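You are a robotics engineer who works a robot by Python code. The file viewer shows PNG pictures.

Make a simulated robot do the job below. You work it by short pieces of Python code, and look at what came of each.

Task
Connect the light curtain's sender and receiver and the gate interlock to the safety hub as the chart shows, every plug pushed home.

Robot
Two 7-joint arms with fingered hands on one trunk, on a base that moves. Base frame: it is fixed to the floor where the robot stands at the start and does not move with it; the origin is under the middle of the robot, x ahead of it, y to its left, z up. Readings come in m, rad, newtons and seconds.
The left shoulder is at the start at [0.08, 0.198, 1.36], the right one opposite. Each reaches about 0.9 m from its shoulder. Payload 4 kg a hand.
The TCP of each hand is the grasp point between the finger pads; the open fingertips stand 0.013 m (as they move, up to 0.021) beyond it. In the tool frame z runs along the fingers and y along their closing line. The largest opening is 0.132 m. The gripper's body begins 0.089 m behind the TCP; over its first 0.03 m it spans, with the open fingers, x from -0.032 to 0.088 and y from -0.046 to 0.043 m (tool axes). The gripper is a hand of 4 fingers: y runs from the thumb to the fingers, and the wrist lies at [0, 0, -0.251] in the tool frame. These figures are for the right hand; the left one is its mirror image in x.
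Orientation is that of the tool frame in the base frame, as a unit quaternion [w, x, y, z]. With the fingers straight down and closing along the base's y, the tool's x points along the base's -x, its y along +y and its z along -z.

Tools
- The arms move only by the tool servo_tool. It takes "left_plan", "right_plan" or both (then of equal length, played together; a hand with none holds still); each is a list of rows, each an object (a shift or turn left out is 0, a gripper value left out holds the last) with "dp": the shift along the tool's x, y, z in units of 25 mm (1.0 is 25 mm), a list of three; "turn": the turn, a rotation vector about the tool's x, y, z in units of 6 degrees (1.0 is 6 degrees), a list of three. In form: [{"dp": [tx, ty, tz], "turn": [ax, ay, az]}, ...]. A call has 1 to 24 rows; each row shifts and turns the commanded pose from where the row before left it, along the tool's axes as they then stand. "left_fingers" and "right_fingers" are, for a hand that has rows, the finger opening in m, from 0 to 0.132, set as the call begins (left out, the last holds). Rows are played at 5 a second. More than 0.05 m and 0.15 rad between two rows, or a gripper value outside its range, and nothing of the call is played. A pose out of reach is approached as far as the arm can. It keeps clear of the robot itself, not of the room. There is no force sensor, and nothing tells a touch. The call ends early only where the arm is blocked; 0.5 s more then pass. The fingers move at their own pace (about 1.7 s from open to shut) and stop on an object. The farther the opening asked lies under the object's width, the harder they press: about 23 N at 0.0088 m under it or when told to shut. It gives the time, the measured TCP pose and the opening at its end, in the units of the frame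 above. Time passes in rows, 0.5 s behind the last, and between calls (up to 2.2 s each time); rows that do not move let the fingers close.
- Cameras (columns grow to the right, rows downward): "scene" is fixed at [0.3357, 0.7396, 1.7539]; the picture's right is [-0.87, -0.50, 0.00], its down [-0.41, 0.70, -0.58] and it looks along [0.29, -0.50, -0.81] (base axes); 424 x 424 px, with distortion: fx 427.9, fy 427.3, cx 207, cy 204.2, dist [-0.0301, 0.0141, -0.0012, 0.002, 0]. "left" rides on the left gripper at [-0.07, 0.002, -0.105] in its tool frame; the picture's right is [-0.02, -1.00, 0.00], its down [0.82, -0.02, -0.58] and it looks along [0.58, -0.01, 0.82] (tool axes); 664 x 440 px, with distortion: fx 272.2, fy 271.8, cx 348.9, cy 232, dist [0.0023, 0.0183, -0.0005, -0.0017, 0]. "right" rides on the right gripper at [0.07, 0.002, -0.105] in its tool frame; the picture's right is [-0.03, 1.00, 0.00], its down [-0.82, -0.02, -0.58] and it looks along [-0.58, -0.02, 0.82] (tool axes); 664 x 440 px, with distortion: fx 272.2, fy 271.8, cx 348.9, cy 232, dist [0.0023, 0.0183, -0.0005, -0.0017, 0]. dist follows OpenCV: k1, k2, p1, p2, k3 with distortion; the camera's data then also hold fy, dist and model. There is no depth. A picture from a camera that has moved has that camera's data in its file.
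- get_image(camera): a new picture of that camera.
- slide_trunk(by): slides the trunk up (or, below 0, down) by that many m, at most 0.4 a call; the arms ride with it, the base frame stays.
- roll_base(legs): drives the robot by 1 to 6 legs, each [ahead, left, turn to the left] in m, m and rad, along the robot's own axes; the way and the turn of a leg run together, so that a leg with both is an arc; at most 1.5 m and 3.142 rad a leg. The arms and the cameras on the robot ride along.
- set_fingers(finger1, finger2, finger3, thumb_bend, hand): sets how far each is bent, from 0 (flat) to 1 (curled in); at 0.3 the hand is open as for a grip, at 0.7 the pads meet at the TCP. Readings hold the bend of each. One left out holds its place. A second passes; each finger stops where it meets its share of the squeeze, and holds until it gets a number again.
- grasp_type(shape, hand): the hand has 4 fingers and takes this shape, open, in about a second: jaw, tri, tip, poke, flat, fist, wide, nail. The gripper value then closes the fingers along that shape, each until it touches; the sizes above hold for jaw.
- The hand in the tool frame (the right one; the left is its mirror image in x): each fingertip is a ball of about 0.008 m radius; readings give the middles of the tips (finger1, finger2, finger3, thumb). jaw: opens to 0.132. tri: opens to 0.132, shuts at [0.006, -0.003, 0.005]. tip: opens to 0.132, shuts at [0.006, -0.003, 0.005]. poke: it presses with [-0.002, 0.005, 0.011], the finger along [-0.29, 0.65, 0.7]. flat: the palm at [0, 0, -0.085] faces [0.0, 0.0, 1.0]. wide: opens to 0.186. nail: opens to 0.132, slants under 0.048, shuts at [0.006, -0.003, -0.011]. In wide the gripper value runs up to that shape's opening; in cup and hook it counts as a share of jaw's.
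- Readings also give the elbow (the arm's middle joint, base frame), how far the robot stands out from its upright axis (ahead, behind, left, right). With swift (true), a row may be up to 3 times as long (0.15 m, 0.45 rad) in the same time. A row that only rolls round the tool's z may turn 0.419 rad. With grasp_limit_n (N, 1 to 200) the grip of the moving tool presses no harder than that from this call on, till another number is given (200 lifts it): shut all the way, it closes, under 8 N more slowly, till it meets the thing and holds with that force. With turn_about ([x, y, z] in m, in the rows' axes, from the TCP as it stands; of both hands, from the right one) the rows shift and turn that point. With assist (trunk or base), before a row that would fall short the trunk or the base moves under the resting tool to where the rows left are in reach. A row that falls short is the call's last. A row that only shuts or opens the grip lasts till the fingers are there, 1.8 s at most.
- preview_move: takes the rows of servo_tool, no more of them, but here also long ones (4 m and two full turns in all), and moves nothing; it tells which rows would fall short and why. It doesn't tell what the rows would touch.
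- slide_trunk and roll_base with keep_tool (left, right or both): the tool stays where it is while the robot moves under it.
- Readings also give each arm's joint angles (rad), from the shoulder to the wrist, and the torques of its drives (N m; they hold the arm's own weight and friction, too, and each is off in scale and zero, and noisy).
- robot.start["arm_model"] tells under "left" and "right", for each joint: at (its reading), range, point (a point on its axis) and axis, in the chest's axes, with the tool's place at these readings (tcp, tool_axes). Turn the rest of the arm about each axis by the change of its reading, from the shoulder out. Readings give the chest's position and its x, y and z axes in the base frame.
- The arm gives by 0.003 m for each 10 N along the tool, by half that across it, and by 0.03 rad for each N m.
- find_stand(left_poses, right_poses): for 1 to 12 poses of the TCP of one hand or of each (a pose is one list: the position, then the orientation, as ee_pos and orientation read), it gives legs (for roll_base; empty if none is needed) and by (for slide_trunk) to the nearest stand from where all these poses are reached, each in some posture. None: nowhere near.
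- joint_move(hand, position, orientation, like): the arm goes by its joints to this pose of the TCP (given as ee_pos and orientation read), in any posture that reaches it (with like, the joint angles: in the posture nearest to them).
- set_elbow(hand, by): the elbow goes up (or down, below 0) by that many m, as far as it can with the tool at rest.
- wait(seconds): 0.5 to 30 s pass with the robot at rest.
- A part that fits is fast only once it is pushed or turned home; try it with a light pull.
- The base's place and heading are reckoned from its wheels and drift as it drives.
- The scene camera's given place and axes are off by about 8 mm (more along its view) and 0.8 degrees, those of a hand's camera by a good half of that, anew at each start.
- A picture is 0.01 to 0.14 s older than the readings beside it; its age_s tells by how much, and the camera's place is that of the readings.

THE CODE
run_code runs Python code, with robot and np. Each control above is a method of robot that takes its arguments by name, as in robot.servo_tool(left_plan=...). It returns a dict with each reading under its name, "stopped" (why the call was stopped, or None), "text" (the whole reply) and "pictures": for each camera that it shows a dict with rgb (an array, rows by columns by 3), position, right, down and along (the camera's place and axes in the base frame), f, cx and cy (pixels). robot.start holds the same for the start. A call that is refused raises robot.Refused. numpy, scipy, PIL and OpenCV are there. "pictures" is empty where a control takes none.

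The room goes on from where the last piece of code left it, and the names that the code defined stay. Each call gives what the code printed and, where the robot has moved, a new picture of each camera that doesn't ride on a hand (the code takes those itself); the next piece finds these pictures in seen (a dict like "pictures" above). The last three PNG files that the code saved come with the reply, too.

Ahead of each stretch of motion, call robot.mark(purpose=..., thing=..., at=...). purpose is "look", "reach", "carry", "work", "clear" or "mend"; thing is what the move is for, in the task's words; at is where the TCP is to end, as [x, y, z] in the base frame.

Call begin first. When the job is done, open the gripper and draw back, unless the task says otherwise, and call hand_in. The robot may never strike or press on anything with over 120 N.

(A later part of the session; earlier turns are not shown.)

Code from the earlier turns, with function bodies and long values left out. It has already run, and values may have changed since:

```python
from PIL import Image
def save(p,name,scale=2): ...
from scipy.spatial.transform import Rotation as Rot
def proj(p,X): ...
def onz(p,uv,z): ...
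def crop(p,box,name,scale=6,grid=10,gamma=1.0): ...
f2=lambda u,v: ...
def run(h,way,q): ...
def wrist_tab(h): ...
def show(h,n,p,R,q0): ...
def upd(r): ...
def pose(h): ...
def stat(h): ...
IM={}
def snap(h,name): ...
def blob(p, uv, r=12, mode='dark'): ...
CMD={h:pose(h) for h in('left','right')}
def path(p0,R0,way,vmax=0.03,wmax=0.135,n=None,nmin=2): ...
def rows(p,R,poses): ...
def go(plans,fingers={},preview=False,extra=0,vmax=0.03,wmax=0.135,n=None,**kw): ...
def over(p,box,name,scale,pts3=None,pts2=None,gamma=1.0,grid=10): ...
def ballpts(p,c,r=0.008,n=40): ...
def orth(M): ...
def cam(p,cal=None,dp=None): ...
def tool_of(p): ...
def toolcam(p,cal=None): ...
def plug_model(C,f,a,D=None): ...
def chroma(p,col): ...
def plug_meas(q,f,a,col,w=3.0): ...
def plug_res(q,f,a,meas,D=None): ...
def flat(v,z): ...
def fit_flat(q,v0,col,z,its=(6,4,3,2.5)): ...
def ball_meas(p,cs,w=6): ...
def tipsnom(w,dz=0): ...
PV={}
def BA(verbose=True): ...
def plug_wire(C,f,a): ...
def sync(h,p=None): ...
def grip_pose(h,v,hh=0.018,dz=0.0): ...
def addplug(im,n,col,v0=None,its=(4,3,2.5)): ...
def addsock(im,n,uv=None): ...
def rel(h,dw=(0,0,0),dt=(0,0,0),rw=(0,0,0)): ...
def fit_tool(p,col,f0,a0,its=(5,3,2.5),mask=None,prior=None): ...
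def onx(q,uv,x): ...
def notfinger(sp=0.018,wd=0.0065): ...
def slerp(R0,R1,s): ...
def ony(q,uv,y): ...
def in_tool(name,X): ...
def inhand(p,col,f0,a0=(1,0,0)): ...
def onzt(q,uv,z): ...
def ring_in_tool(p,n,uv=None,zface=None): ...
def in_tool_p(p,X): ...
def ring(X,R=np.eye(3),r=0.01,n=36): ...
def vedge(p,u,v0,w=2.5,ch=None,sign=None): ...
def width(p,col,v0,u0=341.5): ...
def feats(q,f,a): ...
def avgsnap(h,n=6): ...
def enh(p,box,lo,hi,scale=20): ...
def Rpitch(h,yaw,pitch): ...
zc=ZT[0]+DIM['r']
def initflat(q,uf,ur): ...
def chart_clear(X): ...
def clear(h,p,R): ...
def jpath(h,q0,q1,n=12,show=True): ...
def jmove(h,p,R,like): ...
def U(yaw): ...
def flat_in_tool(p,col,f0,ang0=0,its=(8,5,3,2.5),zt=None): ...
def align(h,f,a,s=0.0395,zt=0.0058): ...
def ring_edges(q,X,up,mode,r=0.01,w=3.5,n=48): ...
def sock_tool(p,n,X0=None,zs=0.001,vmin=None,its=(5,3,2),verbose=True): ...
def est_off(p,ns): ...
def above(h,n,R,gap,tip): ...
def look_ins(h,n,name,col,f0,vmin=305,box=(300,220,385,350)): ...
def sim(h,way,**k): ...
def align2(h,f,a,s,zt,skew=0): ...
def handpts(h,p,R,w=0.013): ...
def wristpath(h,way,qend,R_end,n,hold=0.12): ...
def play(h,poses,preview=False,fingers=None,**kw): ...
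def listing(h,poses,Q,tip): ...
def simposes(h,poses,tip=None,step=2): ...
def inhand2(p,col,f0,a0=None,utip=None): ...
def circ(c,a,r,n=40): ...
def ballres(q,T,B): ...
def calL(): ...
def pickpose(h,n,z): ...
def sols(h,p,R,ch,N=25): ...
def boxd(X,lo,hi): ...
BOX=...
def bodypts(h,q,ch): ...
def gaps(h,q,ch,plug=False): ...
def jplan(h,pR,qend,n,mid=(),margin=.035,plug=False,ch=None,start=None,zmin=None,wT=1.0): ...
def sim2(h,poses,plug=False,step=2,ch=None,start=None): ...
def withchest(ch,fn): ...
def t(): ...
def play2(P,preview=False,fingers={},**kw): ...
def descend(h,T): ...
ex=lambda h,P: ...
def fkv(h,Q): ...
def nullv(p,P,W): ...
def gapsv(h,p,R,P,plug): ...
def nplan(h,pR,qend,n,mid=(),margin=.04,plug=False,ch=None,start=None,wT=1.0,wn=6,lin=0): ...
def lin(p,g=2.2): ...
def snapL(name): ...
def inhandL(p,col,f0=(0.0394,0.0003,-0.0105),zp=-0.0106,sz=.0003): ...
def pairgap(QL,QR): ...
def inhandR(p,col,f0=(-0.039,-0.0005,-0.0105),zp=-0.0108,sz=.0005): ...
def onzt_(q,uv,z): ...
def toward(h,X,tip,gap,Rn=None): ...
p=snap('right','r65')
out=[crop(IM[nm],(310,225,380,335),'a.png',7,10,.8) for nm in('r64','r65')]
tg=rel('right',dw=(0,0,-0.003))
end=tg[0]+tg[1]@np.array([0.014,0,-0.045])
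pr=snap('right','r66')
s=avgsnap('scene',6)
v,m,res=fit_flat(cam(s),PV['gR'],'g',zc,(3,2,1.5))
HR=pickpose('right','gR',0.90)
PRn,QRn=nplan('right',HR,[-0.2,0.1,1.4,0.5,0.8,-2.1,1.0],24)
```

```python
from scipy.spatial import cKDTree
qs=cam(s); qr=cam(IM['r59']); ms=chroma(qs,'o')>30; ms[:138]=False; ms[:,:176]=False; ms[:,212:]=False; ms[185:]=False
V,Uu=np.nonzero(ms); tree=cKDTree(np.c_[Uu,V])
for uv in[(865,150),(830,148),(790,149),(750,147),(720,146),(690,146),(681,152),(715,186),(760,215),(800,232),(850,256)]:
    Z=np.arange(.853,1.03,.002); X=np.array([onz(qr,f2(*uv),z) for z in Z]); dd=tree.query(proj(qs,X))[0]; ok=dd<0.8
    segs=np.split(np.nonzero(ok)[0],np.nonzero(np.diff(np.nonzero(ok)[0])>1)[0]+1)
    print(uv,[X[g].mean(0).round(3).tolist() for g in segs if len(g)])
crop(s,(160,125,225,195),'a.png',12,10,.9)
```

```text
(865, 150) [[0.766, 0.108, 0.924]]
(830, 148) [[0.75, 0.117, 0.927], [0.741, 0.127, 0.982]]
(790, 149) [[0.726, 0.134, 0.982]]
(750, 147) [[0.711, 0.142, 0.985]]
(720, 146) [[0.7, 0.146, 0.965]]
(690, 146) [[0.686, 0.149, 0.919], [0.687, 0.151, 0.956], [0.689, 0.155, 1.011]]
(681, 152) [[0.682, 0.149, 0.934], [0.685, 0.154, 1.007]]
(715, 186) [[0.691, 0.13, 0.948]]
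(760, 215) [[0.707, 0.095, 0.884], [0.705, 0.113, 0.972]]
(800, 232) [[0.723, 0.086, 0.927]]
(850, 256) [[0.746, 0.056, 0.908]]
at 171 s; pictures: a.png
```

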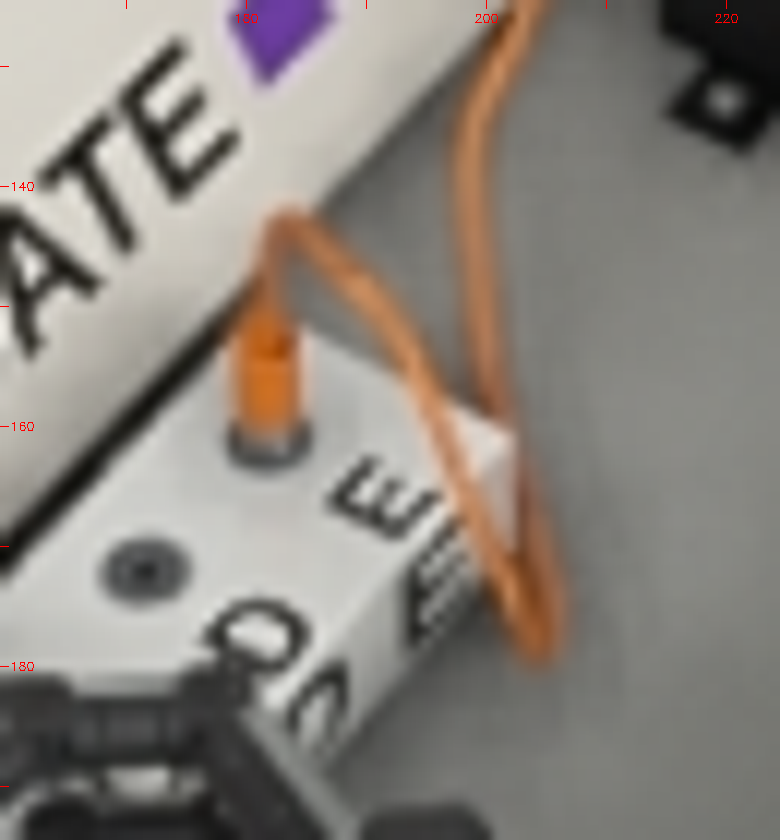

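```python
BOX['oE']=((.73,.10,.85),(.775,.135,.99)); BOX['oE2']=((.68,.125,.85),(.73,.153,.99)); BOX['oE3']=((.70,.07,.85),(.73,.125,.90))
HR=pickpose('right','gR',0.90)
PRn,QRn=nplan('right',HR,[-0.2,0.1,1.4,0.5,0.8,-2.1,1.0],24,margin=.032); QR_=sim2('right',PRn)
play2({'right':PRn},preview=True)
```

```text
rows needed 26.5 planned end [-0.18 -0.04  1.49  0.41  0.89 -2.38  1.31]
[0.73  0.293 0.953] z [ 0.98  0.22 -0.01] x [ 0.03 -0.07  1.  ] [-0.62 -0.29  1.31  0.43  1.19  0.48  0.25] j3x 0.039 hub 0.031 0.10 
[0.708 0.293 0.958] z [ 0.92  0.4  -0.03] x [ 0.11 -0.16  0.98] [-0.53 -0.47  1.36  0.61  1.28  0.14  0.42] j3x 0.013 hub 0.039 0.11 
[0.684 0.289 0.955] z [ 0.83  0.56 -0.07] x [ 0.23 -0.22  0.95] [-0.43 -0.59  1.41  0.7   1.42 -0.19  0.55] j3x -0.006 hub 0.046 0.11 
[0.66  0.28  0.949] z [ 0.72  0.69 -0.1 ] x [ 0.36 -0.25  0.9 ] [-0.32 -0.65  1.44  0.74  1.57 -0.52  0.67] j3x -0.018 oE2 0.041 0.10 
[0.637 0.266 0.943] z [ 0.6   0.79 -0.11] x [ 0.46 -0.22  0.86] [-0.19 -0.67  1.45  0.73  1.69 -0.85  0.79] j3x -0.024 oE2 0.035 0.09 
[0.616 0.245 0.934] z [ 0.46  0.87 -0.16] x [ 0.53 -0.12  0.84] [-0.07 -0.65  1.48  0.68  1.74 -1.18  0.91] j3x -0.023 oE2 0.031 0.08 
[0.598 0.216 0.923] z [ 0.31  0.9  -0.31] x [0.57 0.08 0.82] [ 0.03 -0.59  1.54  0.6   1.69 -1.51  1.06] j3x -0.015 table 0.032 0.12 
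[0.591 0.179 0.913] z [ 0.18  0.82 -0.54] x [0.55 0.37 0.75] [ 0.07 -0.49  1.61  0.53  1.55 -1.8   1.18] j3x -0.000 oE2 0.032 0.15 
[0.592 0.145 0.907] z [ 0.1   0.66 -0.75] x [0.49 0.62 0.61] [ 0.05 -0.38  1.65  0.47  1.38 -1.99  1.25] j3x 0.016 oE2 0.032 0.15 
[0.597 0.116 0.901] z [ 0.05  0.44 -0.9 ] x [0.41 0.81 0.42] [-0.02 -0.26  1.64  0.42  1.2  -2.14  1.28] j3x 0.036 oE2 0.033 0.15 
[0.604 0.095 0.897] z [ 0.01  0.18 -0.98] x [0.31 0.94 0.17] [-0.11 -0.13  1.58  0.38  1.   -2.26  1.29] j3x 0.057 oE2 0.029 0.15 
[0.61  0.085 0.9  ] z [ 0.  0. -1.] x [ 0.23  0.97 -0.  ] [-0.18 -0.04  1.53  0.36  0.87 -2.34  1.28] j3x 0.072 oE2 0.024 0.07 
every row is in reach
right fingertips at the last pose, as now bent (base frame): [[0.636, 0.096, 0.912], [0.627, 0.061, 0.912], [0.589, 0.071, 0.911], [0.597, 0.106, 0.912]]
at 171 s; pictures: scene
```

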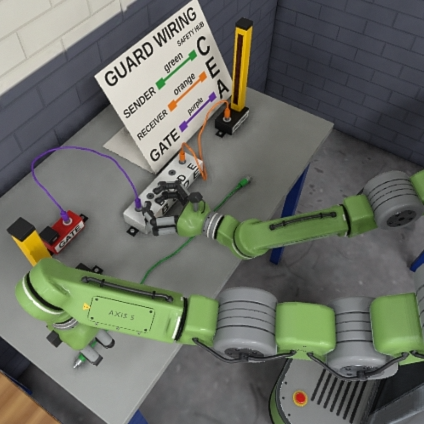

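```python
def maxrot(h,P): 
    Rs=[CMD[h][1]]+[x[1] for x in P]; return max(Rot.from_matrix(a.T@b).magnitude() for a,b in zip(Rs,Rs[1:]))
print(maxrot('right',PRn)); assert maxrot('right',PRn)<0.15
robot.mark(purpose='reach',thing="the green lead's two plugs",at=[float(x) for x in HR[0]])
play2({'right':PRn})
pr=snap('right','r67'); pl=snapL('l22'); save(pr,'b.png')
fR,aR,m=flat_in_tool(pr,'g',(-0.039,0.0,0.042)); fL,aL,m=flat_in_tool(pl,'g',(0.040,0.001,0.042)); o=[]
for p,f,a in((pl,fL,aL),(pr,fR,aR)):
    q=toolcam(p); over(q,(290,150,400,290),'a.png',6,plug_wire(q['position'],f,a),None,gamma=.8); o.append(np.array(Image.open('a.png')))
Image.fromarray(np.hstack(o)).save('a.png')
```

```text
0.14993150424823043
stopped None []
right err mm [ 2.5 -0.7  2.3] deg [-0.16  0.02 -0.44]
right t 176.0 p [0.6128 0.0838 0.9023] z [-0.0003 -0.0028 -1.    ] x [ 0.2387  0.9711 -0.0028] w 0.0243 
  q [-0.188, -0.024, 1.52, 0.36, 0.878, -2.358, 1.302] tau [0.17, 13.04, 13.23, 6.44, 0.1, -0.05, 0.04] elbow [0.3096, 0.0275, 1.1023] chest [0.0726, 0.1974, 1.2488] 
  tips [[0.0186, 0.02, -0.011], [-0.0183, 0.0199, -0.0119], [-0.0178, -0.0199, -0.0097], [0.0185, -0.0201, -0.0108]] [0.68, 0.68, 0.68, 0.53]
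face [-0.0407 -0.0021  0.0445] yaw 0.8 n 33 rms 0.15 world [0.5994 0.0447 0.8575]
face [0.0423 0.0017 0.0449] yaw 0.0 n 33 rms 0.31 world [0.6806 0.6607 0.8557]
at 176 s; pictures: scene, b.png, a.png
```

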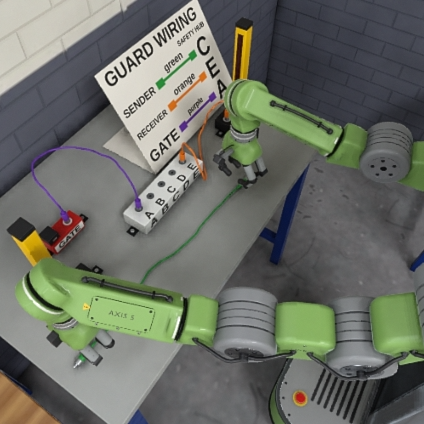

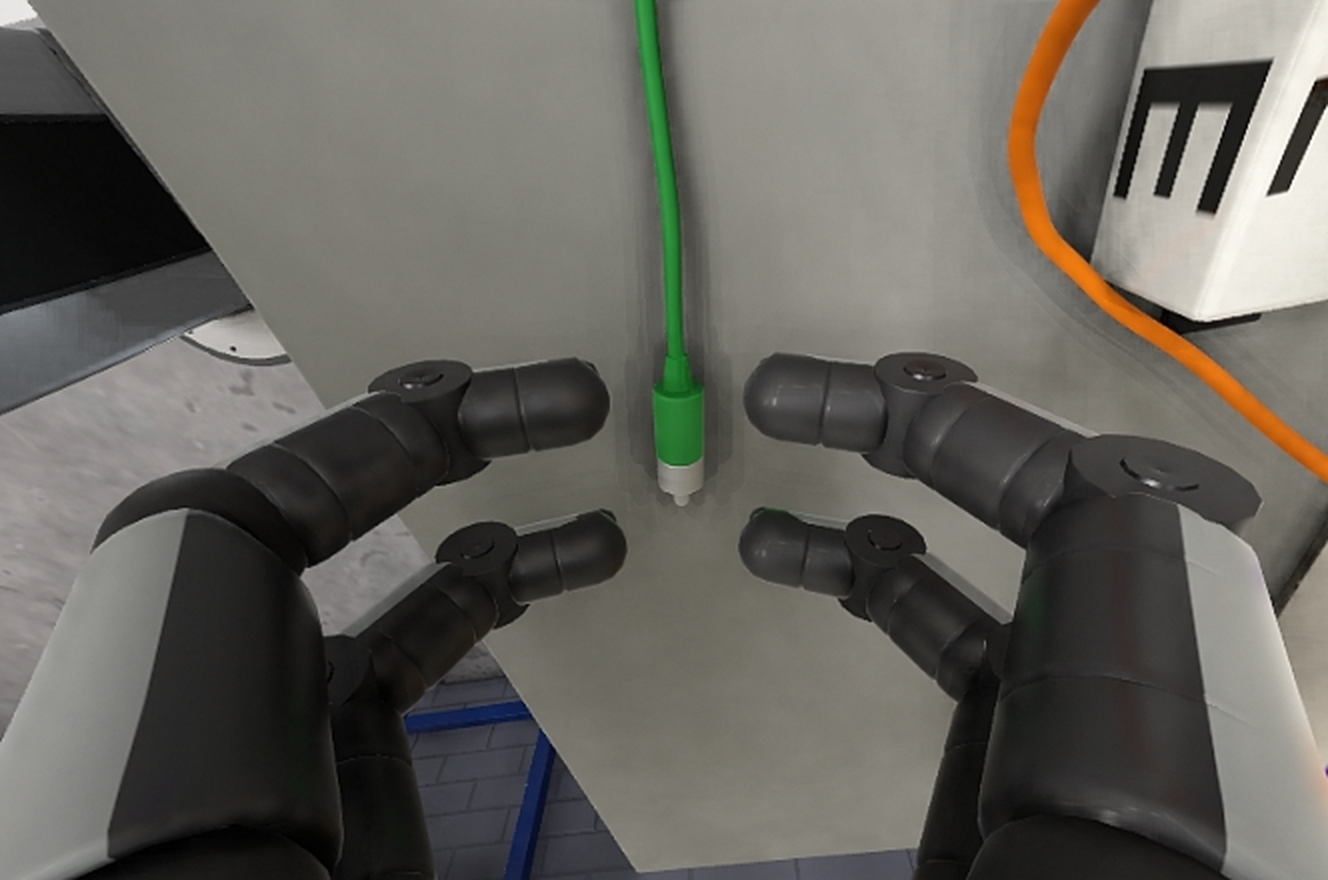

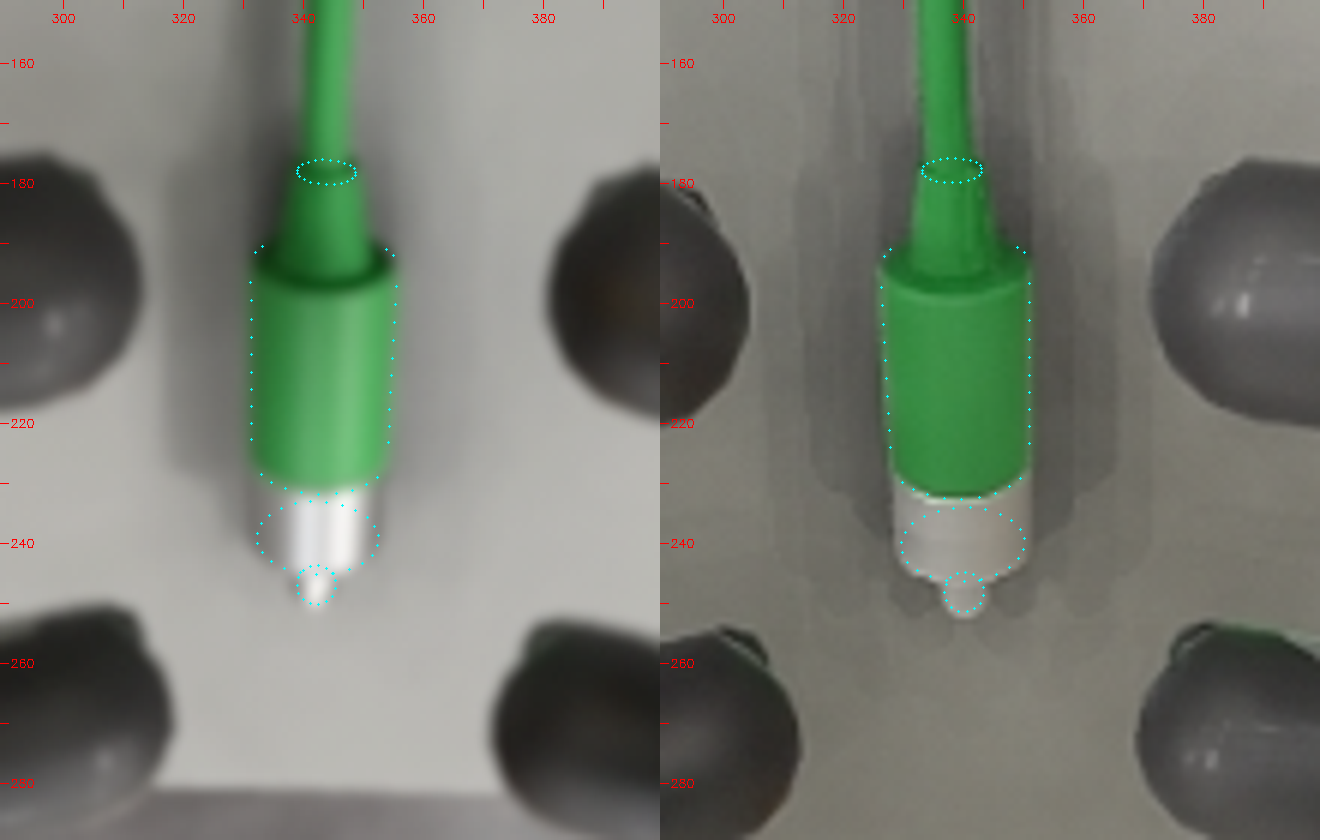

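```python
fL=np.array([0.0408,0.0017,0.0428])
TL=align2('left',fL,aL,0.022,-0.0114); TR=align2('right',fR,aR,0.0215,-0.0112); print(TL[0],TR[0])
robot.mark(purpose='reach',thing="the green lead's two plugs",at=[float(x) for x in TR[0]])
go({'left':descend('left',TL),'right':descend('right',TR)},n=7)
pr=snap('right','r68'); pl=snapL('l23')
fL,aL,m=flat_in_tool(pl,'g',(0.040,0.0,-0.011)); fR,aR,m=flat_in_tool(pr,'g',(-0.0395,0.0,-0.011))
o=[]
for p,f,a in((pl,fL,aL),(pr,fR,aR)):
    q=toolcam(p); over(q,(290,170,400,340),'a.png',6,plug_wire(q['position'],f,a),None,gamma=.7); o.append(np.array(Image.open('a.png')))
Image.fromarray(np.hstack(o)).save('a.png')
```

```text
[0.6787 0.6198 0.8459] [0.6084 0.0837 0.8443]
left err mm [-1.6 -0.7  2.4] deg [0.25 0.07 0.03]
left t 177.8 p [0.6771 0.6191 0.8483] z [-0.0013  0.0043 -1.    ] x [0.0665 0.9978 0.0042] w 0.0237 
  q [0.407, 0.593, 0.62, 0.529, 0.75, -2.162, 0.286] tau [-0.31, 24.88, 9.87, 4.93, -0.15, 0.1, 0.04] elbow [0.391, 0.4972, 1.0838] chest [0.0714, 0.1979, 1.2481] 
  tips [[-0.018, 0.0204, -0.0109], [0.017, 0.0189, -0.0106], [0.0178, -0.0204, -0.011], [-0.0189, -0.0201, -0.0113]] [0.68, 0.69, 0.68, 0.52]
right err mm [ 5.1 -0.9  2.6] deg [ 0.09  0.07 -0.24]
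right t 177.8 p [0.6135 0.0828 0.8469] z [-0.0012  0.0016 -1.    ] x [0.2484 0.9687 0.0012] w 0.0242 
  q [-0.183, -0.049, 1.388, 0.424, 0.777, -2.201, 1.204] tau [-0.54, 11.98, 12.11, 5.92, 0.06, 0.11, -0.01] elbow [0.3091, 0.0284, 1.0789] chest [0.0714, 0.1979, 1.2481] 
  tips [[0.0186, 0.02, -0.011], [-0.0183, 0.0199, -0.0119], [-0.0175, -0.0199, -0.011], [0.0185, -0.0201, -0.0108]] [0.68, 0.68, 0.68, 0.53]
face [ 0.0421  0.0002 -0.0082] yaw 0.5 n 33 rms 0.29 world [0.6799 0.662  0.8559]
face [-0.0392 -0.0027 -0.0102] yaw -0.2 n 33 rms 0.22 world [0.5999 0.0454 0.8576]
at 178 s; pictures: scene, a.png
```

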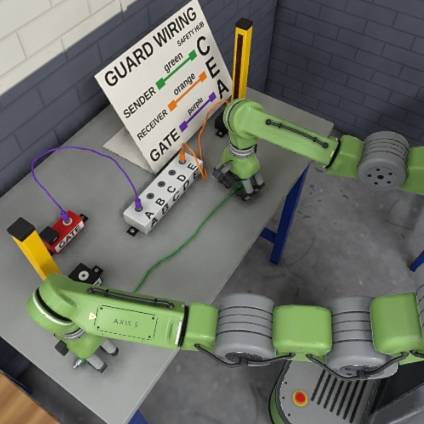

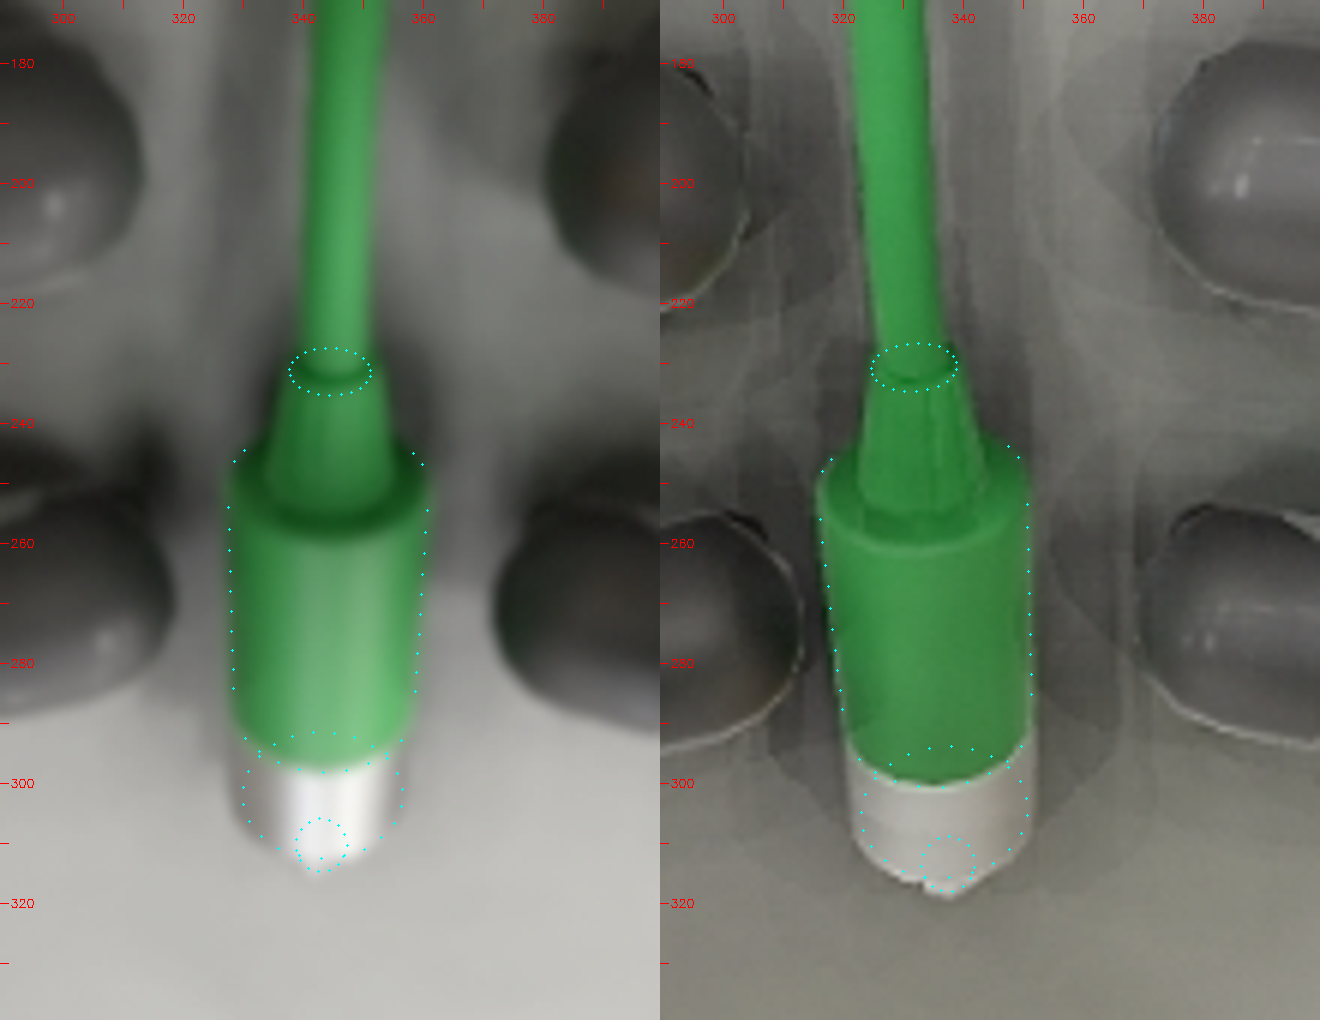

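```python
go({'left':[rel('left',dt=(0.0008,0,0.002))],'right':[rel('right',dt=(0,-0.002,0.001))]},{'left':0.0,'right':0.0},n=1,extra=7,grasp_limit_n=8)
robot.mark(purpose='carry',thing="the green lead, to hub socket C and the sender",at=[0.785,0.198,0.96])
go({'left':[rel('left',dw=(-0.002,-0.003,0.03))],'right':[rel('right',dw=(0,0.003,0.03))]},vmax=0.009)
pr=snap('right','r69'); pl=snapL('l24'); o=[]
for p,fn in((pl,inhandL),(pr,inhandR)):
    f,a,m,res,sd=fn(p,'g'); print(f,a,res.std(),sd[:3])
    q=toolcam(p); over(q,(290,170,400,340),'a.png',6,plug_wire(q['position'],f,a),None,gamma=.7); o.append(np.array(Image.open('a.png')))
Image.fromarray(np.hstack(o)).save('a.png')
```

```text
left err mm [ 0.3 -1.1  2.4] deg [ 0.08 -0.08  0.03]
left t 179.8 p [0.679  0.6195 0.8463] z [ 0.0015  0.0014 -1.    ] x [0.0665 0.9978 0.0015] w 0.0052 
  q [0.408, 0.599, 0.613, 0.527, 0.749, -2.157, 0.281] tau [-0.3, 23.07, 9.52, 4.85, -0.16, 0.05, -0.05] elbow [0.3949, 0.4974, 1.0805] chest [0.0711, 0.1977, 1.248] 
  tips [[-0.0188, 0.0067, -0.0113], [0.0177, 0.013, -0.0113], [0.0183, -0.0133, -0.0123], [-0.0192, -0.0077, -0.0106]] [0.75, 0.73, 0.72, 0.86]
right err mm [ 4.1 -1.4  2.8] deg [ 0.07 -0.09 -0.24]
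right t 179.8 p [0.6106 0.0828 0.8461] z [ 0.0016  0.0012 -1.    ] x [0.2484 0.9687 0.0016] w 0.0047 
  q [-0.185, -0.063, 1.396, 0.429, 0.777, -2.199, 1.206] tau [-0.4, 11.21, 12.06, 5.34, 0.1, -0.08, 0.04] elbow [0.3064, 0.0279, 1.076] chest [0.0711, 0.1977, 1.248] 
  tips [[0.0183, 0.0063, -0.0107], [-0.018, 0.0131, -0.0126], [-0.018, -0.0128, -0.0107], [0.0175, -0.0091, -0.0114]] [0.75, 0.73, 0.72, 0.6]
left err mm [-2.3 -2.  -0. ] deg [0.25 0.07 0.03]
left t 181.3 p [0.6744 0.6156 0.8739] z [-0.0013  0.0043 -1.    ] x [0.0665 0.9978 0.0042] w 0.0051 
  q [0.405, 0.565, 0.721, 0.513, 0.808, -2.255, 0.346] tau [-0.08, 25.01, 10.09, 4.94, 0.08, -0.05, 0.15] elbow [0.3878, 0.4935, 1.0923] chest [0.0719, 0.198, 1.248] 
  tips [[-0.0188, 0.0067, -0.0113], [0.0177, 0.013, -0.0113], [0.0176, -0.0129, -0.0112], [-0.0192, -0.0077, -0.0106]] [0.75, 0.72, 0.72, 0.86]
right err mm [ 2.5 -0.7  2.4] deg [ 0.09  0.07 -0.24]
right t 181.3 p [0.609  0.0865 0.8757] z [-0.0012  0.0016 -1.    ] x [0.2484 0.9687 0.0012] w 0.0042 
  q [-0.194, -0.058, 1.478, 0.389, 0.826, -2.276, 1.262] tau [-0.19, 13.55, 12.9, 5.99, 0.07, -0.01, 0.01] elbow [0.3074, 0.0296, 1.0921] chest [0.0719, 0.198, 1.248] 
  tips [[0.0183, 0.0063, -0.0107], [-0.018, 0.0131, -0.0126], [-0.018, -0.0128, -0.0107], [0.0175, -0.0091, -0.0114]] [0.75, 0.73, 0.72, 0.6]
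[ 0.0396 -0.0005 -0.0105] [-1.     -0.0011  0.0009] 0.4277270393960426 [0.0004 0.0002 0.0006]
[-0.0392 -0.0008 -0.0102] [ 0.9996  0.0069 -0.0262] 0.47145336245921804 [0.0004 0.0001 0.0002]
at 182 s; pictures: scene, a.png
```

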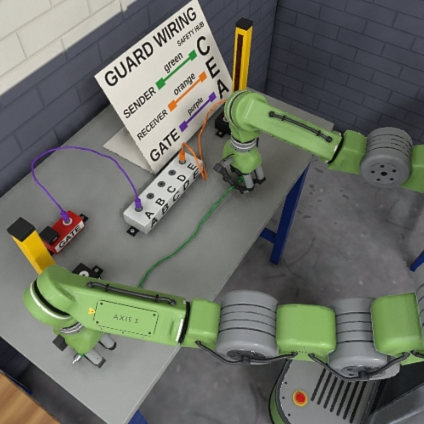

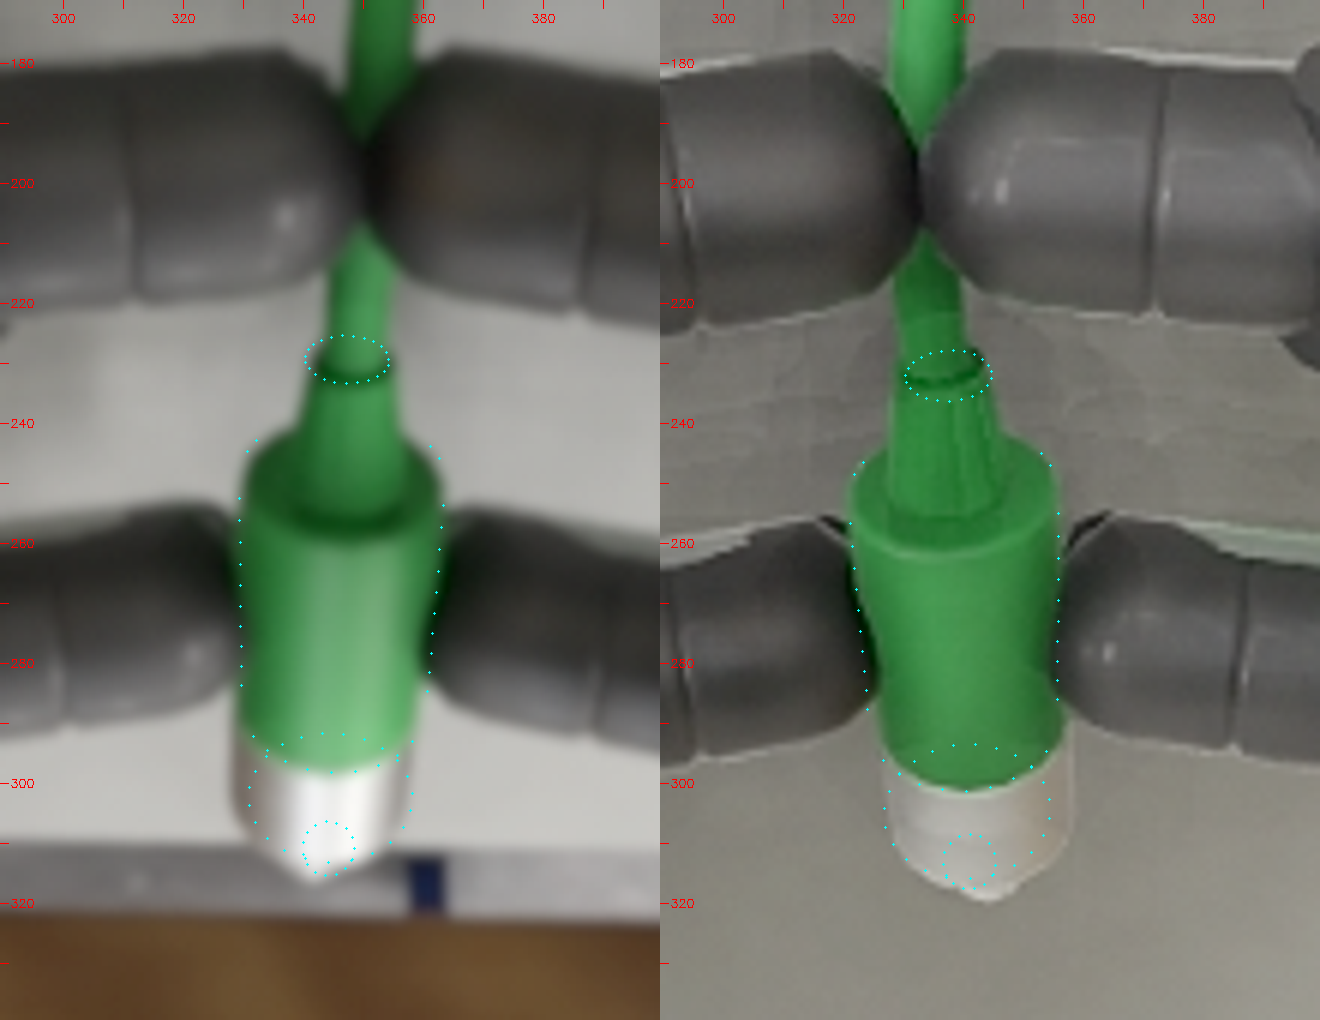

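```python
print('post base corner (front-left)',onz(cam(IM['l21']),f2(195,247),0.8845).round(4))
q=cam(IM['s17']); print([onz(q,uv,0.8845)[:2].round(4).tolist() for uv in((65,304),(74,294))])
tipR=np.array([-0.0482,0.0004,-0.0104]); tipL=np.array([0.0488,0.0004,-0.0106]); OFF=np.array([0.0025,0.0,-0.0005])
RC=Rpitch('right',np.radians(-12),np.radians(1.0)); RS=Rpitch('left',np.radians(25),np.radians(0.6))
CR=above('right','C',RC,0.025,tipR); SL=above('left','sender',RS,0.028,tipL); CR=(CR[0]-[.003,-.002,.001],RC); print(CR[0],SL[0])
PRn,QRn=nplan('right',CR,[-0.6,0.1,0.9,0.5,1.2,0.9,0.1],24,mid=[(.55,(.68,.22,1.02),4)],plug=True,margin=.03); QR_=sim2('right',PRn,plug=True)
PLn,QLn=nplan('left',SL,[0.0,0.0,0.9,0.7,1.3,0.55,0.0],24,mid=[(.5,(.70,.50,1.0),4)],plug=True,margin=.035); QL_=sim2('left',PLn,plug=True)
print(pairgap(QL_,QR_)); print([round(float(np.linalg.norm(ex('left',a)-ex('right',b))),3) for a,b in zip([CMD['left']]+PLn,[CMD['right']]+PRn)]); print(maxrot('left',PLn),maxrot('right',PRn))
```

```text
post base corner (front-left) [0.7739 0.5779 0.8845]
[[0.7704, 0.5754], [0.7688, 0.5478]]
[0.7826 0.2013 0.9615] [0.7927 0.507  0.9615]
rows needed 26.7 planned end [-0.58  0.04  0.82  0.73  1.37  0.92 -0.28]
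[0.602 0.092 0.887] z [ 0.07  0.16 -0.98] x [0.16 0.97 0.17] [-0.12 -0.22  1.56  0.53  0.94 -2.21  1.11] j3x 0.042 oE2 0.028 0.13 
[0.6   0.11  0.915] z [ 0.19  0.39 -0.9 ] x [-0.    0.92  0.4 ] [-0.03 -0.41  1.61  0.73  1.11 -2.1   0.88] j3x 0.011 oE2 0.030 0.15 
[0.602 0.142 0.941] z [ 0.31  0.58 -0.75] x [-0.19  0.81  0.55] [ 0.01 -0.53  1.57  0.92  1.24 -1.91  0.64] j3x -0.007 oE2 0.036 0.15 
[0.611 0.181 0.964] z [ 0.42  0.73 -0.54] x [-0.37  0.68  0.63] [ 0.01 -0.59  1.45  1.07  1.33 -1.64  0.36] j3x -0.016 oE2 0.030 0.15 
[0.628 0.217 0.983] z [ 0.53  0.79 -0.31] x [-0.46  0.57  0.68] [-0.05 -0.59  1.31  1.15  1.39 -1.3   0.12] j3x -0.015 oE2 0.031 0.12 
[0.649 0.243 0.992] z [ 0.63  0.77 -0.14] x [-0.46  0.51  0.72] [-0.15 -0.56  1.2   1.16  1.4  -0.96 -0.03] j3x -0.010 oE2 0.030 0.10 
[0.67  0.261 0.996] z [ 0.72  0.69 -0.02] x [-0.41  0.46  0.79] [-0.25 -0.52  1.11  1.15  1.39 -0.63 -0.12] j3x -0.002 oE2 0.031 0.10 
[0.689 0.269 0.995] z [0.82 0.57 0.06] x [-0.34  0.4   0.85] [-0.36 -0.46  1.04  1.11  1.36 -0.29 -0.17] j3x 0.009 oE2 0.031 0.11 
[0.709 0.268 0.99 ] z [0.91 0.41 0.1 ] x [-0.25  0.33  0.91] [-0.46 -0.38  0.98  1.06  1.34  0.05 -0.2 ] j3x 0.023 oE2 0.029 0.12 
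[0.734 0.253 0.982] z [0.97 0.2  0.1 ] x [-0.15  0.22  0.96] [-0.54 -0.27  0.93  0.96  1.32  0.38 -0.22] j3x 0.041 oE2 0.021 0.13 
[0.765 0.224 0.97 ] z [ 1.   -0.04  0.05] x [-0.04  0.09  0.99] [-0.57 -0.1   0.87  0.82  1.34  0.72 -0.25] j3x 0.065 oE2 0.005 0.15 
[0.783 0.201 0.962] z [ 0.98 -0.21 -0.02] x [ 0.02 -0.    1.  ] [-0.58  0.04  0.82  0.72  1.36  0.92 -0.28] j3x 0.083 oE2 -0.007 0.07 
rows needed 25.0 planned end [ 0.01 -0.1   0.69  1.1   1.74  0.51 -0.45]
[0.677 0.61  0.888] z [ 0.12 -0.1  -0.99] x [ 0.16  0.98 -0.07] [ 0.45  0.48  0.79  0.59  0.95 -2.24  0.23] j3x 0.148 postS 0.035 0.12 
[0.679 0.594 0.913] z [ 0.33 -0.23 -0.91] x [ 0.29  0.95 -0.13] [ 0.52  0.29  0.91  0.76  1.15 -2.19  0.09] j3x 0.120 postS 0.048 0.14 
[0.683 0.574 0.933] z [ 0.54 -0.35 -0.77] x [ 0.33  0.93 -0.18] [ 0.59  0.13  0.94  0.93  1.31 -2.04 -0.02] j3x 0.096 postS 0.054 0.14 
[0.689 0.554 0.95 ] z [ 0.71 -0.42 -0.57] x [ 0.32  0.91 -0.27] [ 0.63 -0.01  0.92  1.06  1.43 -1.81 -0.11] j3x 0.077 postS 0.055 0.14 
[0.695 0.536 0.963] z [ 0.83 -0.43 -0.35] x [ 0.29  0.87 -0.39] [ 0.64 -0.13  0.88  1.16  1.52 -1.55 -0.2 ] j3x 0.061 postS 0.058 0.14 
[0.701 0.522 0.974] z [ 0.91 -0.38 -0.14] x [ 0.25  0.81 -0.53] [ 0.61 -0.22  0.82  1.23  1.61 -1.26 -0.28] j3x 0.048 postS 0.059 0.14 
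[0.709 0.511 0.981] z [ 0.96 -0.27  0.02] x [ 0.21  0.71 -0.68] [ 0.53 -0.3   0.77  1.28  1.67 -0.94 -0.34] j3x 0.036 postS 0.056 0.13 
[0.718 0.502 0.984] z [ 0.99 -0.13  0.11] x [ 0.17  0.59 -0.79] [ 0.41 -0.34  0.74  1.32  1.7  -0.63 -0.39] j3x 0.027 postS 0.052 0.12 
[0.729 0.496 0.985] z [0.99 0.01 0.14] x [ 0.12  0.45 -0.88] [ 0.29 -0.35  0.72  1.33  1.71 -0.32 -0.41] j3x 0.023 table 0.048 0.11 
[0.745 0.495 0.981] z [0.98 0.16 0.12] x [ 0.07  0.3  -0.95] [ 0.17 -0.32  0.72  1.29  1.71 -0.   -0.42] j3x 0.027 postS 0.040 0.11 
[0.772 0.502 0.971] z [0.94 0.32 0.06] x [ 0.02  0.12 -0.99] [ 0.07 -0.21  0.72  1.19  1.72  0.31 -0.43] j3x 0.043 postS 0.021 0.12 
[0.793 0.507 0.962] z [ 0.91  0.42 -0.01] x [-0.01 -0.   -1.  ] [ 0.01 -0.11  0.71  1.09  1.72  0.51 -0.44] j3x 0.061 postS 0.009 0.06 
[0.348 0.357 0.364 0.366 0.366 0.359 0.343 0.318 0.292 0.268 0.245 0.224 0.204 0.183 0.162 0.145 0.132 0.12  0.113 0.111 0.116 0.087 0.063 0.05 ]
[0.491, 0.489, 0.483, 0.472, 0.456, 0.435, 0.411, 0.386, 0.359, 0.333, 0.309, 0.288, 0.269, 0.253, 0.239, 0.228, 0.221, 0.217, 0.217, 0.222, 0.232, 0.248, 0.269, 0.289, 0.299]
0.14085891751332907 0.1513511081782678
at 182 s; pictures: none, as the robot has not moved
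```

```python
for k in('oE','oE2','oE3'): BOX.pop(k,None)
for i,c in enumerate([(0.766,0.11,0.915),(0.762,0.113,0.955),(0.745,0.125,0.98),(0.726,0.134,0.985),(0.708,0.143,0.978),(0.696,0.147,0.955),(0.686,0.149,0.925),(0.683,0.143,0.895),(0.69,0.12,0.87)]): BOX['o%d'%i]=(np.array(c)-.004,np.array(c)+.004)
BOX['postS']=((.770,.547,.85),(.802,.579,1.16))
RC=Rpitch('right',np.radians(-11),np.radians(1.0)); RS=Rpitch('left',np.radians(27),np.radians(0.6))
CR=above('right','C',RC,0.022,tipR); CR=(CR[0]-[.003,-.004,.001],RC); SL=above('left','sender',RS,0.03,tipL); SL=(SL[0]+[-.008,-.006,0],RS)
PRn,QRn=nplan('right',CR,[-0.6,0.1,0.9,0.5,1.2,0.9,0.1],24,mid=[(.55,(.66,.21,1.0),2)],plug=True,margin=.02); QR_=sim2('right',PRn,plug=True)
PLn,QLn=nplan('left',SL,[0.0,0.0,0.9,0.7,1.3,0.55,0.0],24,mid=[(.5,(.70,.52,0.99),4)],plug=True,margin=.035); QL_=sim2('left',PLn,plug=True)
print(pairgap(QL_,QR_)); print([round(float(np.linalg.norm(ex('left',a)-ex('right',b))),3) for a,b in zip([CMD['left']]+PLn,[CMD['right']]+PRn)]); print(maxrot('left',PLn),maxrot('right',PRn))
```

```text
rows needed 25.5 planned end [-0.58  0.03  0.83  0.71  1.36  0.9  -0.26]
[0.611 0.107 0.883] z [ 0.07  0.13 -0.99] x [0.13 0.98 0.14] [-0.17 -0.16  1.5   0.51  0.89 -2.19  1.1 ] j3x 0.053 o6 0.026 0.12 
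[0.618 0.139 0.903] z [ 0.19  0.33 -0.92] x [-0.05  0.94  0.33] [-0.13 -0.28  1.51  0.68  1.   -2.05  0.87] j3x 0.032 o5 0.020 0.14 
[0.626 0.172 0.924] z [ 0.31  0.53 -0.79] x [-0.2   0.85  0.49] [-0.1  -0.38  1.47  0.85  1.11 -1.84  0.65] j3x 0.016 o6 0.020 0.14 
[0.638 0.204 0.94 ] z [ 0.42  0.7  -0.58] x [-0.3   0.71  0.63] [-0.08 -0.45  1.36  0.98  1.21 -1.55  0.43] j3x 0.006 o5 0.021 0.14 
[0.654 0.228 0.952] z [ 0.53  0.77 -0.36] x [-0.34  0.58  0.74] [-0.1  -0.47  1.24  1.05  1.3  -1.23  0.23] j3x 0.003 o4 0.021 0.13 
[0.673 0.244 0.961] z [ 0.64  0.75 -0.18] x [-0.33  0.48  0.81] [-0.16 -0.46  1.13  1.07  1.36 -0.91  0.09] j3x 0.006 o4 0.020 0.11 
[0.693 0.255 0.965] z [ 0.75  0.66 -0.05] x [-0.27  0.38  0.88] [-0.24 -0.42  1.03  1.07  1.4  -0.59  0.01] j3x 0.013 o5 0.020 0.11 
[0.714 0.26  0.965] z [0.84 0.54 0.02] x [-0.2   0.28  0.94] [-0.34 -0.36  0.96  1.04  1.4  -0.27 -0.03] j3x 0.023 o5 0.022 0.11 
[0.735 0.259 0.965] z [0.92 0.38 0.05] x [-0.13  0.17  0.98] [-0.43 -0.29  0.93  0.97  1.38  0.05 -0.05] j3x 0.036 hub 0.024 0.11 
[0.756 0.247 0.964] z [0.98 0.19 0.05] x [-0.07  0.08  0.99] [-0.51 -0.19  0.9   0.88  1.37  0.37 -0.09] j3x 0.051 hub 0.022 0.11 
[0.775 0.223 0.961] z [ 1.   -0.04  0.02] x [-0.02  0.02  1.  ] [-0.56 -0.07  0.87  0.77  1.36  0.69 -0.17] j3x 0.069 o4 0.014 0.12 
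[0.783 0.204 0.959] z [ 0.98 -0.19 -0.02] x [ 0.02 -0.    1.  ] [-0.58  0.02  0.85  0.69  1.35  0.9  -0.25] j3x 0.081 o4 0.004 0.06 
rows needed 25.1 planned end [-0.02 -0.11  0.68  1.14  1.7   0.59 -0.46]
[0.679 0.612 0.888] z [ 0.13 -0.09 -0.99] x [ 0.16  0.98 -0.07] [ 0.45  0.48  0.79  0.6   0.94 -2.23  0.23] j3x 0.148 postS 0.036 0.12 
[0.683 0.598 0.913] z [ 0.35 -0.22 -0.91] x [ 0.27  0.95 -0.13] [ 0.53  0.3   0.89  0.77  1.14 -2.16  0.08] j3x 0.121 postS 0.048 0.14 
[0.689 0.58  0.932] z [ 0.56 -0.33 -0.76] x [ 0.3   0.94 -0.18] [ 0.59  0.13  0.92  0.94  1.28 -1.99 -0.03] j3x 0.097 postS 0.054 0.14 
[0.694 0.562 0.948] z [ 0.73 -0.39 -0.56] x [ 0.29  0.92 -0.26] [ 0.64 -0.01  0.89  1.08  1.4  -1.75 -0.13] j3x 0.077 postS 0.055 0.14 
[0.699 0.546 0.961] z [ 0.86 -0.39 -0.33] x [ 0.26  0.89 -0.38] [ 0.64 -0.13  0.85  1.18  1.49 -1.48 -0.22] j3x 0.062 postS 0.058 0.14 
[0.704 0.532 0.971] z [ 0.94 -0.33 -0.13] x [ 0.22  0.82 -0.53] [ 0.61 -0.22  0.79  1.26  1.58 -1.19 -0.3 ] j3x 0.048 table 0.058 0.14 
[0.71  0.52  0.978] z [ 0.98 -0.22  0.02] x [ 0.18  0.72 -0.67] [ 0.52 -0.3   0.74  1.31  1.64 -0.87 -0.36] j3x 0.036 postS 0.058 0.13 
[0.718 0.509 0.982] z [ 0.99 -0.08  0.11] x [ 0.13  0.6  -0.79] [ 0.4  -0.34  0.71  1.35  1.67 -0.56 -0.4 ] j3x 0.027 postS 0.054 0.11 
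[0.727 0.501 0.984] z [0.99 0.06 0.14] x [ 0.09  0.46 -0.88] [ 0.27 -0.35  0.69  1.36  1.67 -0.24 -0.42] j3x 0.023 table 0.048 0.11 
[0.741 0.497 0.982] z [0.97 0.21 0.12] x [ 0.06  0.3  -0.95] [ 0.15 -0.32  0.7   1.32  1.67  0.07 -0.43] j3x 0.026 postS 0.046 0.11 
[0.764 0.499 0.973] z [0.93 0.36 0.06] x [ 0.02  0.12 -0.99] [ 0.04 -0.22  0.7   1.22  1.68  0.39 -0.44] j3x 0.041 postS 0.032 0.12 
[0.785 0.501 0.964] z [ 0.89  0.45 -0.01] x [-0.01 -0.   -1.  ] [-0.02 -0.11  0.69  1.12  1.69  0.59 -0.45] j3x 0.059 postS 0.020 0.06 
[0.341 0.338 0.336 0.333 0.328 0.322 0.316 0.303 0.284 0.265 0.247 0.23  0.21  0.189 0.171 0.154 0.137 0.125 0.116 0.113 0.11  0.077 0.051 0.038]
[0.491, 0.483, 0.468, 0.449, 0.428, 0.406, 0.383, 0.36, 0.338, 0.319, 0.301, 0.286, 0.273, 0.261, 0.251, 0.243, 0.237, 0.233, 0.232, 0.235, 0.242, 0.254, 0.269, 0.283, 0.291]
0.14153188721496401 0.1439561656415336
at 182 s; pictures: none, as the robot has not moved
```

```python
WL=(np.array([0.760,0.500,0.975]),Rpitch('left',np.radians(18),np.radians(0.6)))
PLn,QLn=nplan('left',WL,[0.0,0.0,0.9,0.7,1.3,0.4,0.0],24,mid=[(.5,(.70,.535,0.98),4)],plug=True,margin=.035); QL_=sim2('left',PLn,plug=True,step=4)
print(pairgap(QL_,QR_).min(),maxrot('left',PLn)); play2({'right':PRn,'left':PLn},preview=True)
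assert maxrot('left',PLn)<.149 and pairgap(QL_,QR_).min()>.06 and QL_[-1][5]>0.25
robot.mark(purpose='carry',thing="the green lead, to hub socket C and the sender",at=[float(x) for x in CR[0]])
play2({'right':PRn,'left':PLn})
pr=snap('right','r70'); pl=snapL('l25'); save(pr,'a.png'); save(pl,'b.png')
```

```text
rows needed 25.4 planned end [ 0.07 -0.37  0.97  1.1   2.    0.32 -0.61]
[0.681 0.6   0.912] z [ 0.29 -0.32 -0.9 ] x [ 0.26  0.93 -0.24] [ 0.56  0.41  0.86  0.61  1.24 -2.22  0.12] j3x 0.135 postS 0.046 0.14 
[0.691 0.57  0.946] z [ 0.63 -0.56 -0.53] x [ 0.36  0.82 -0.44] [ 0.69  0.17  0.88  0.79  1.62 -1.94 -0.08] j3x 0.101 postS 0.055 0.14 
[0.703 0.546 0.97 ] z [ 0.86 -0.51 -0.07] x [ 0.34  0.67 -0.66] [ 0.69 -0.07  0.82  0.94  1.87 -1.47 -0.26] j3x 0.070 postS 0.055 0.14 
[0.721 0.524 0.983] z [ 0.96 -0.21  0.18] x [ 0.26  0.44 -0.86] [ 0.5  -0.28  0.81  1.09  2.02 -0.84 -0.43] j3x 0.038 table 0.036 0.12 
[0.741 0.511 0.981] z [0.99 0.1  0.14] x [ 0.12  0.19 -0.98] [ 0.26 -0.38  0.87  1.16  2.01 -0.2  -0.49] j3x 0.018 postS 0.037 0.10 
[0.76  0.5   0.975] z [ 0.95  0.31 -0.01] x [-0.01 -0.   -1.  ] [ 0.07 -0.39  1.01  1.06  1.98  0.31 -0.57] j3x 0.016 postS 0.034 0.04 
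0.072 0.14348564893721721
every row is in reach
left fingertips at the last pose, as now bent (base frame): [[0.747, 0.501, 0.994], [0.743, 0.508, 0.958], [0.752, 0.483, 0.958], [0.751, 0.488, 0.995]]
right fingertips at the last pose, as now bent (base frame): [[0.773, 0.198, 0.979], [0.77, 0.192, 0.943], [0.776, 0.217, 0.943], [0.776, 0.213, 0.979]]
stopped None []
right err mm [ 2.7 -1.5  1.3] deg [ 0.22 -0.13 -0.04]
right t 189.2 p [0.7853 0.202  0.9598] z [ 0.9814 -0.1915 -0.016 ] x [ 0.0149 -0.0071  0.9999] w 0.0039 
  q [-0.579, 0.0, 0.962, 0.583, 1.328, 0.895, -0.208] tau [-0.56, 14.11, 13.72, 6.71, -0.74, -0.14, 0.0] elbow [0.2839, 0.0846, 1.0092] chest [0.0726, 0.1982, 1.2442] 
  tips [[0.0179, 0.0065, -0.0103], [-0.018, 0.0131, -0.0126], [-0.018, -0.0128, -0.0107], [0.0175, -0.0091, -0.0114]] [0.75, 0.73, 0.72, 0.6]
left err mm [-0.8 -0.9  2.6] deg [0.16 0.08 0.15]
left t 189.2 p [0.7592 0.4991 0.9776] z [ 0.9502  0.3115 -0.011 ] x [-0.0114 -0.0004 -0.9999] w 0.0049 
  q [0.077, -0.449, 1.133, 0.988, 1.911, 0.311, -0.51] tau [-0.81, 11.26, 9.73, 5.44, -0.41, -0.46, 0.06] elbow [0.2101, 0.3973, 0.9853] chest [0.0726, 0.1982, 1.2442] 
  tips [[-0.0188, 0.0067, -0.0113], [0.0177, 0.013, -0.0113], [0.0182, -0.0125, -0.0117], [-0.0192, -0.0077, -0.0106]] [0.75, 0.73, 0.72, 0.86]
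at 190 s; pictures: scene, a.png, b.png
```

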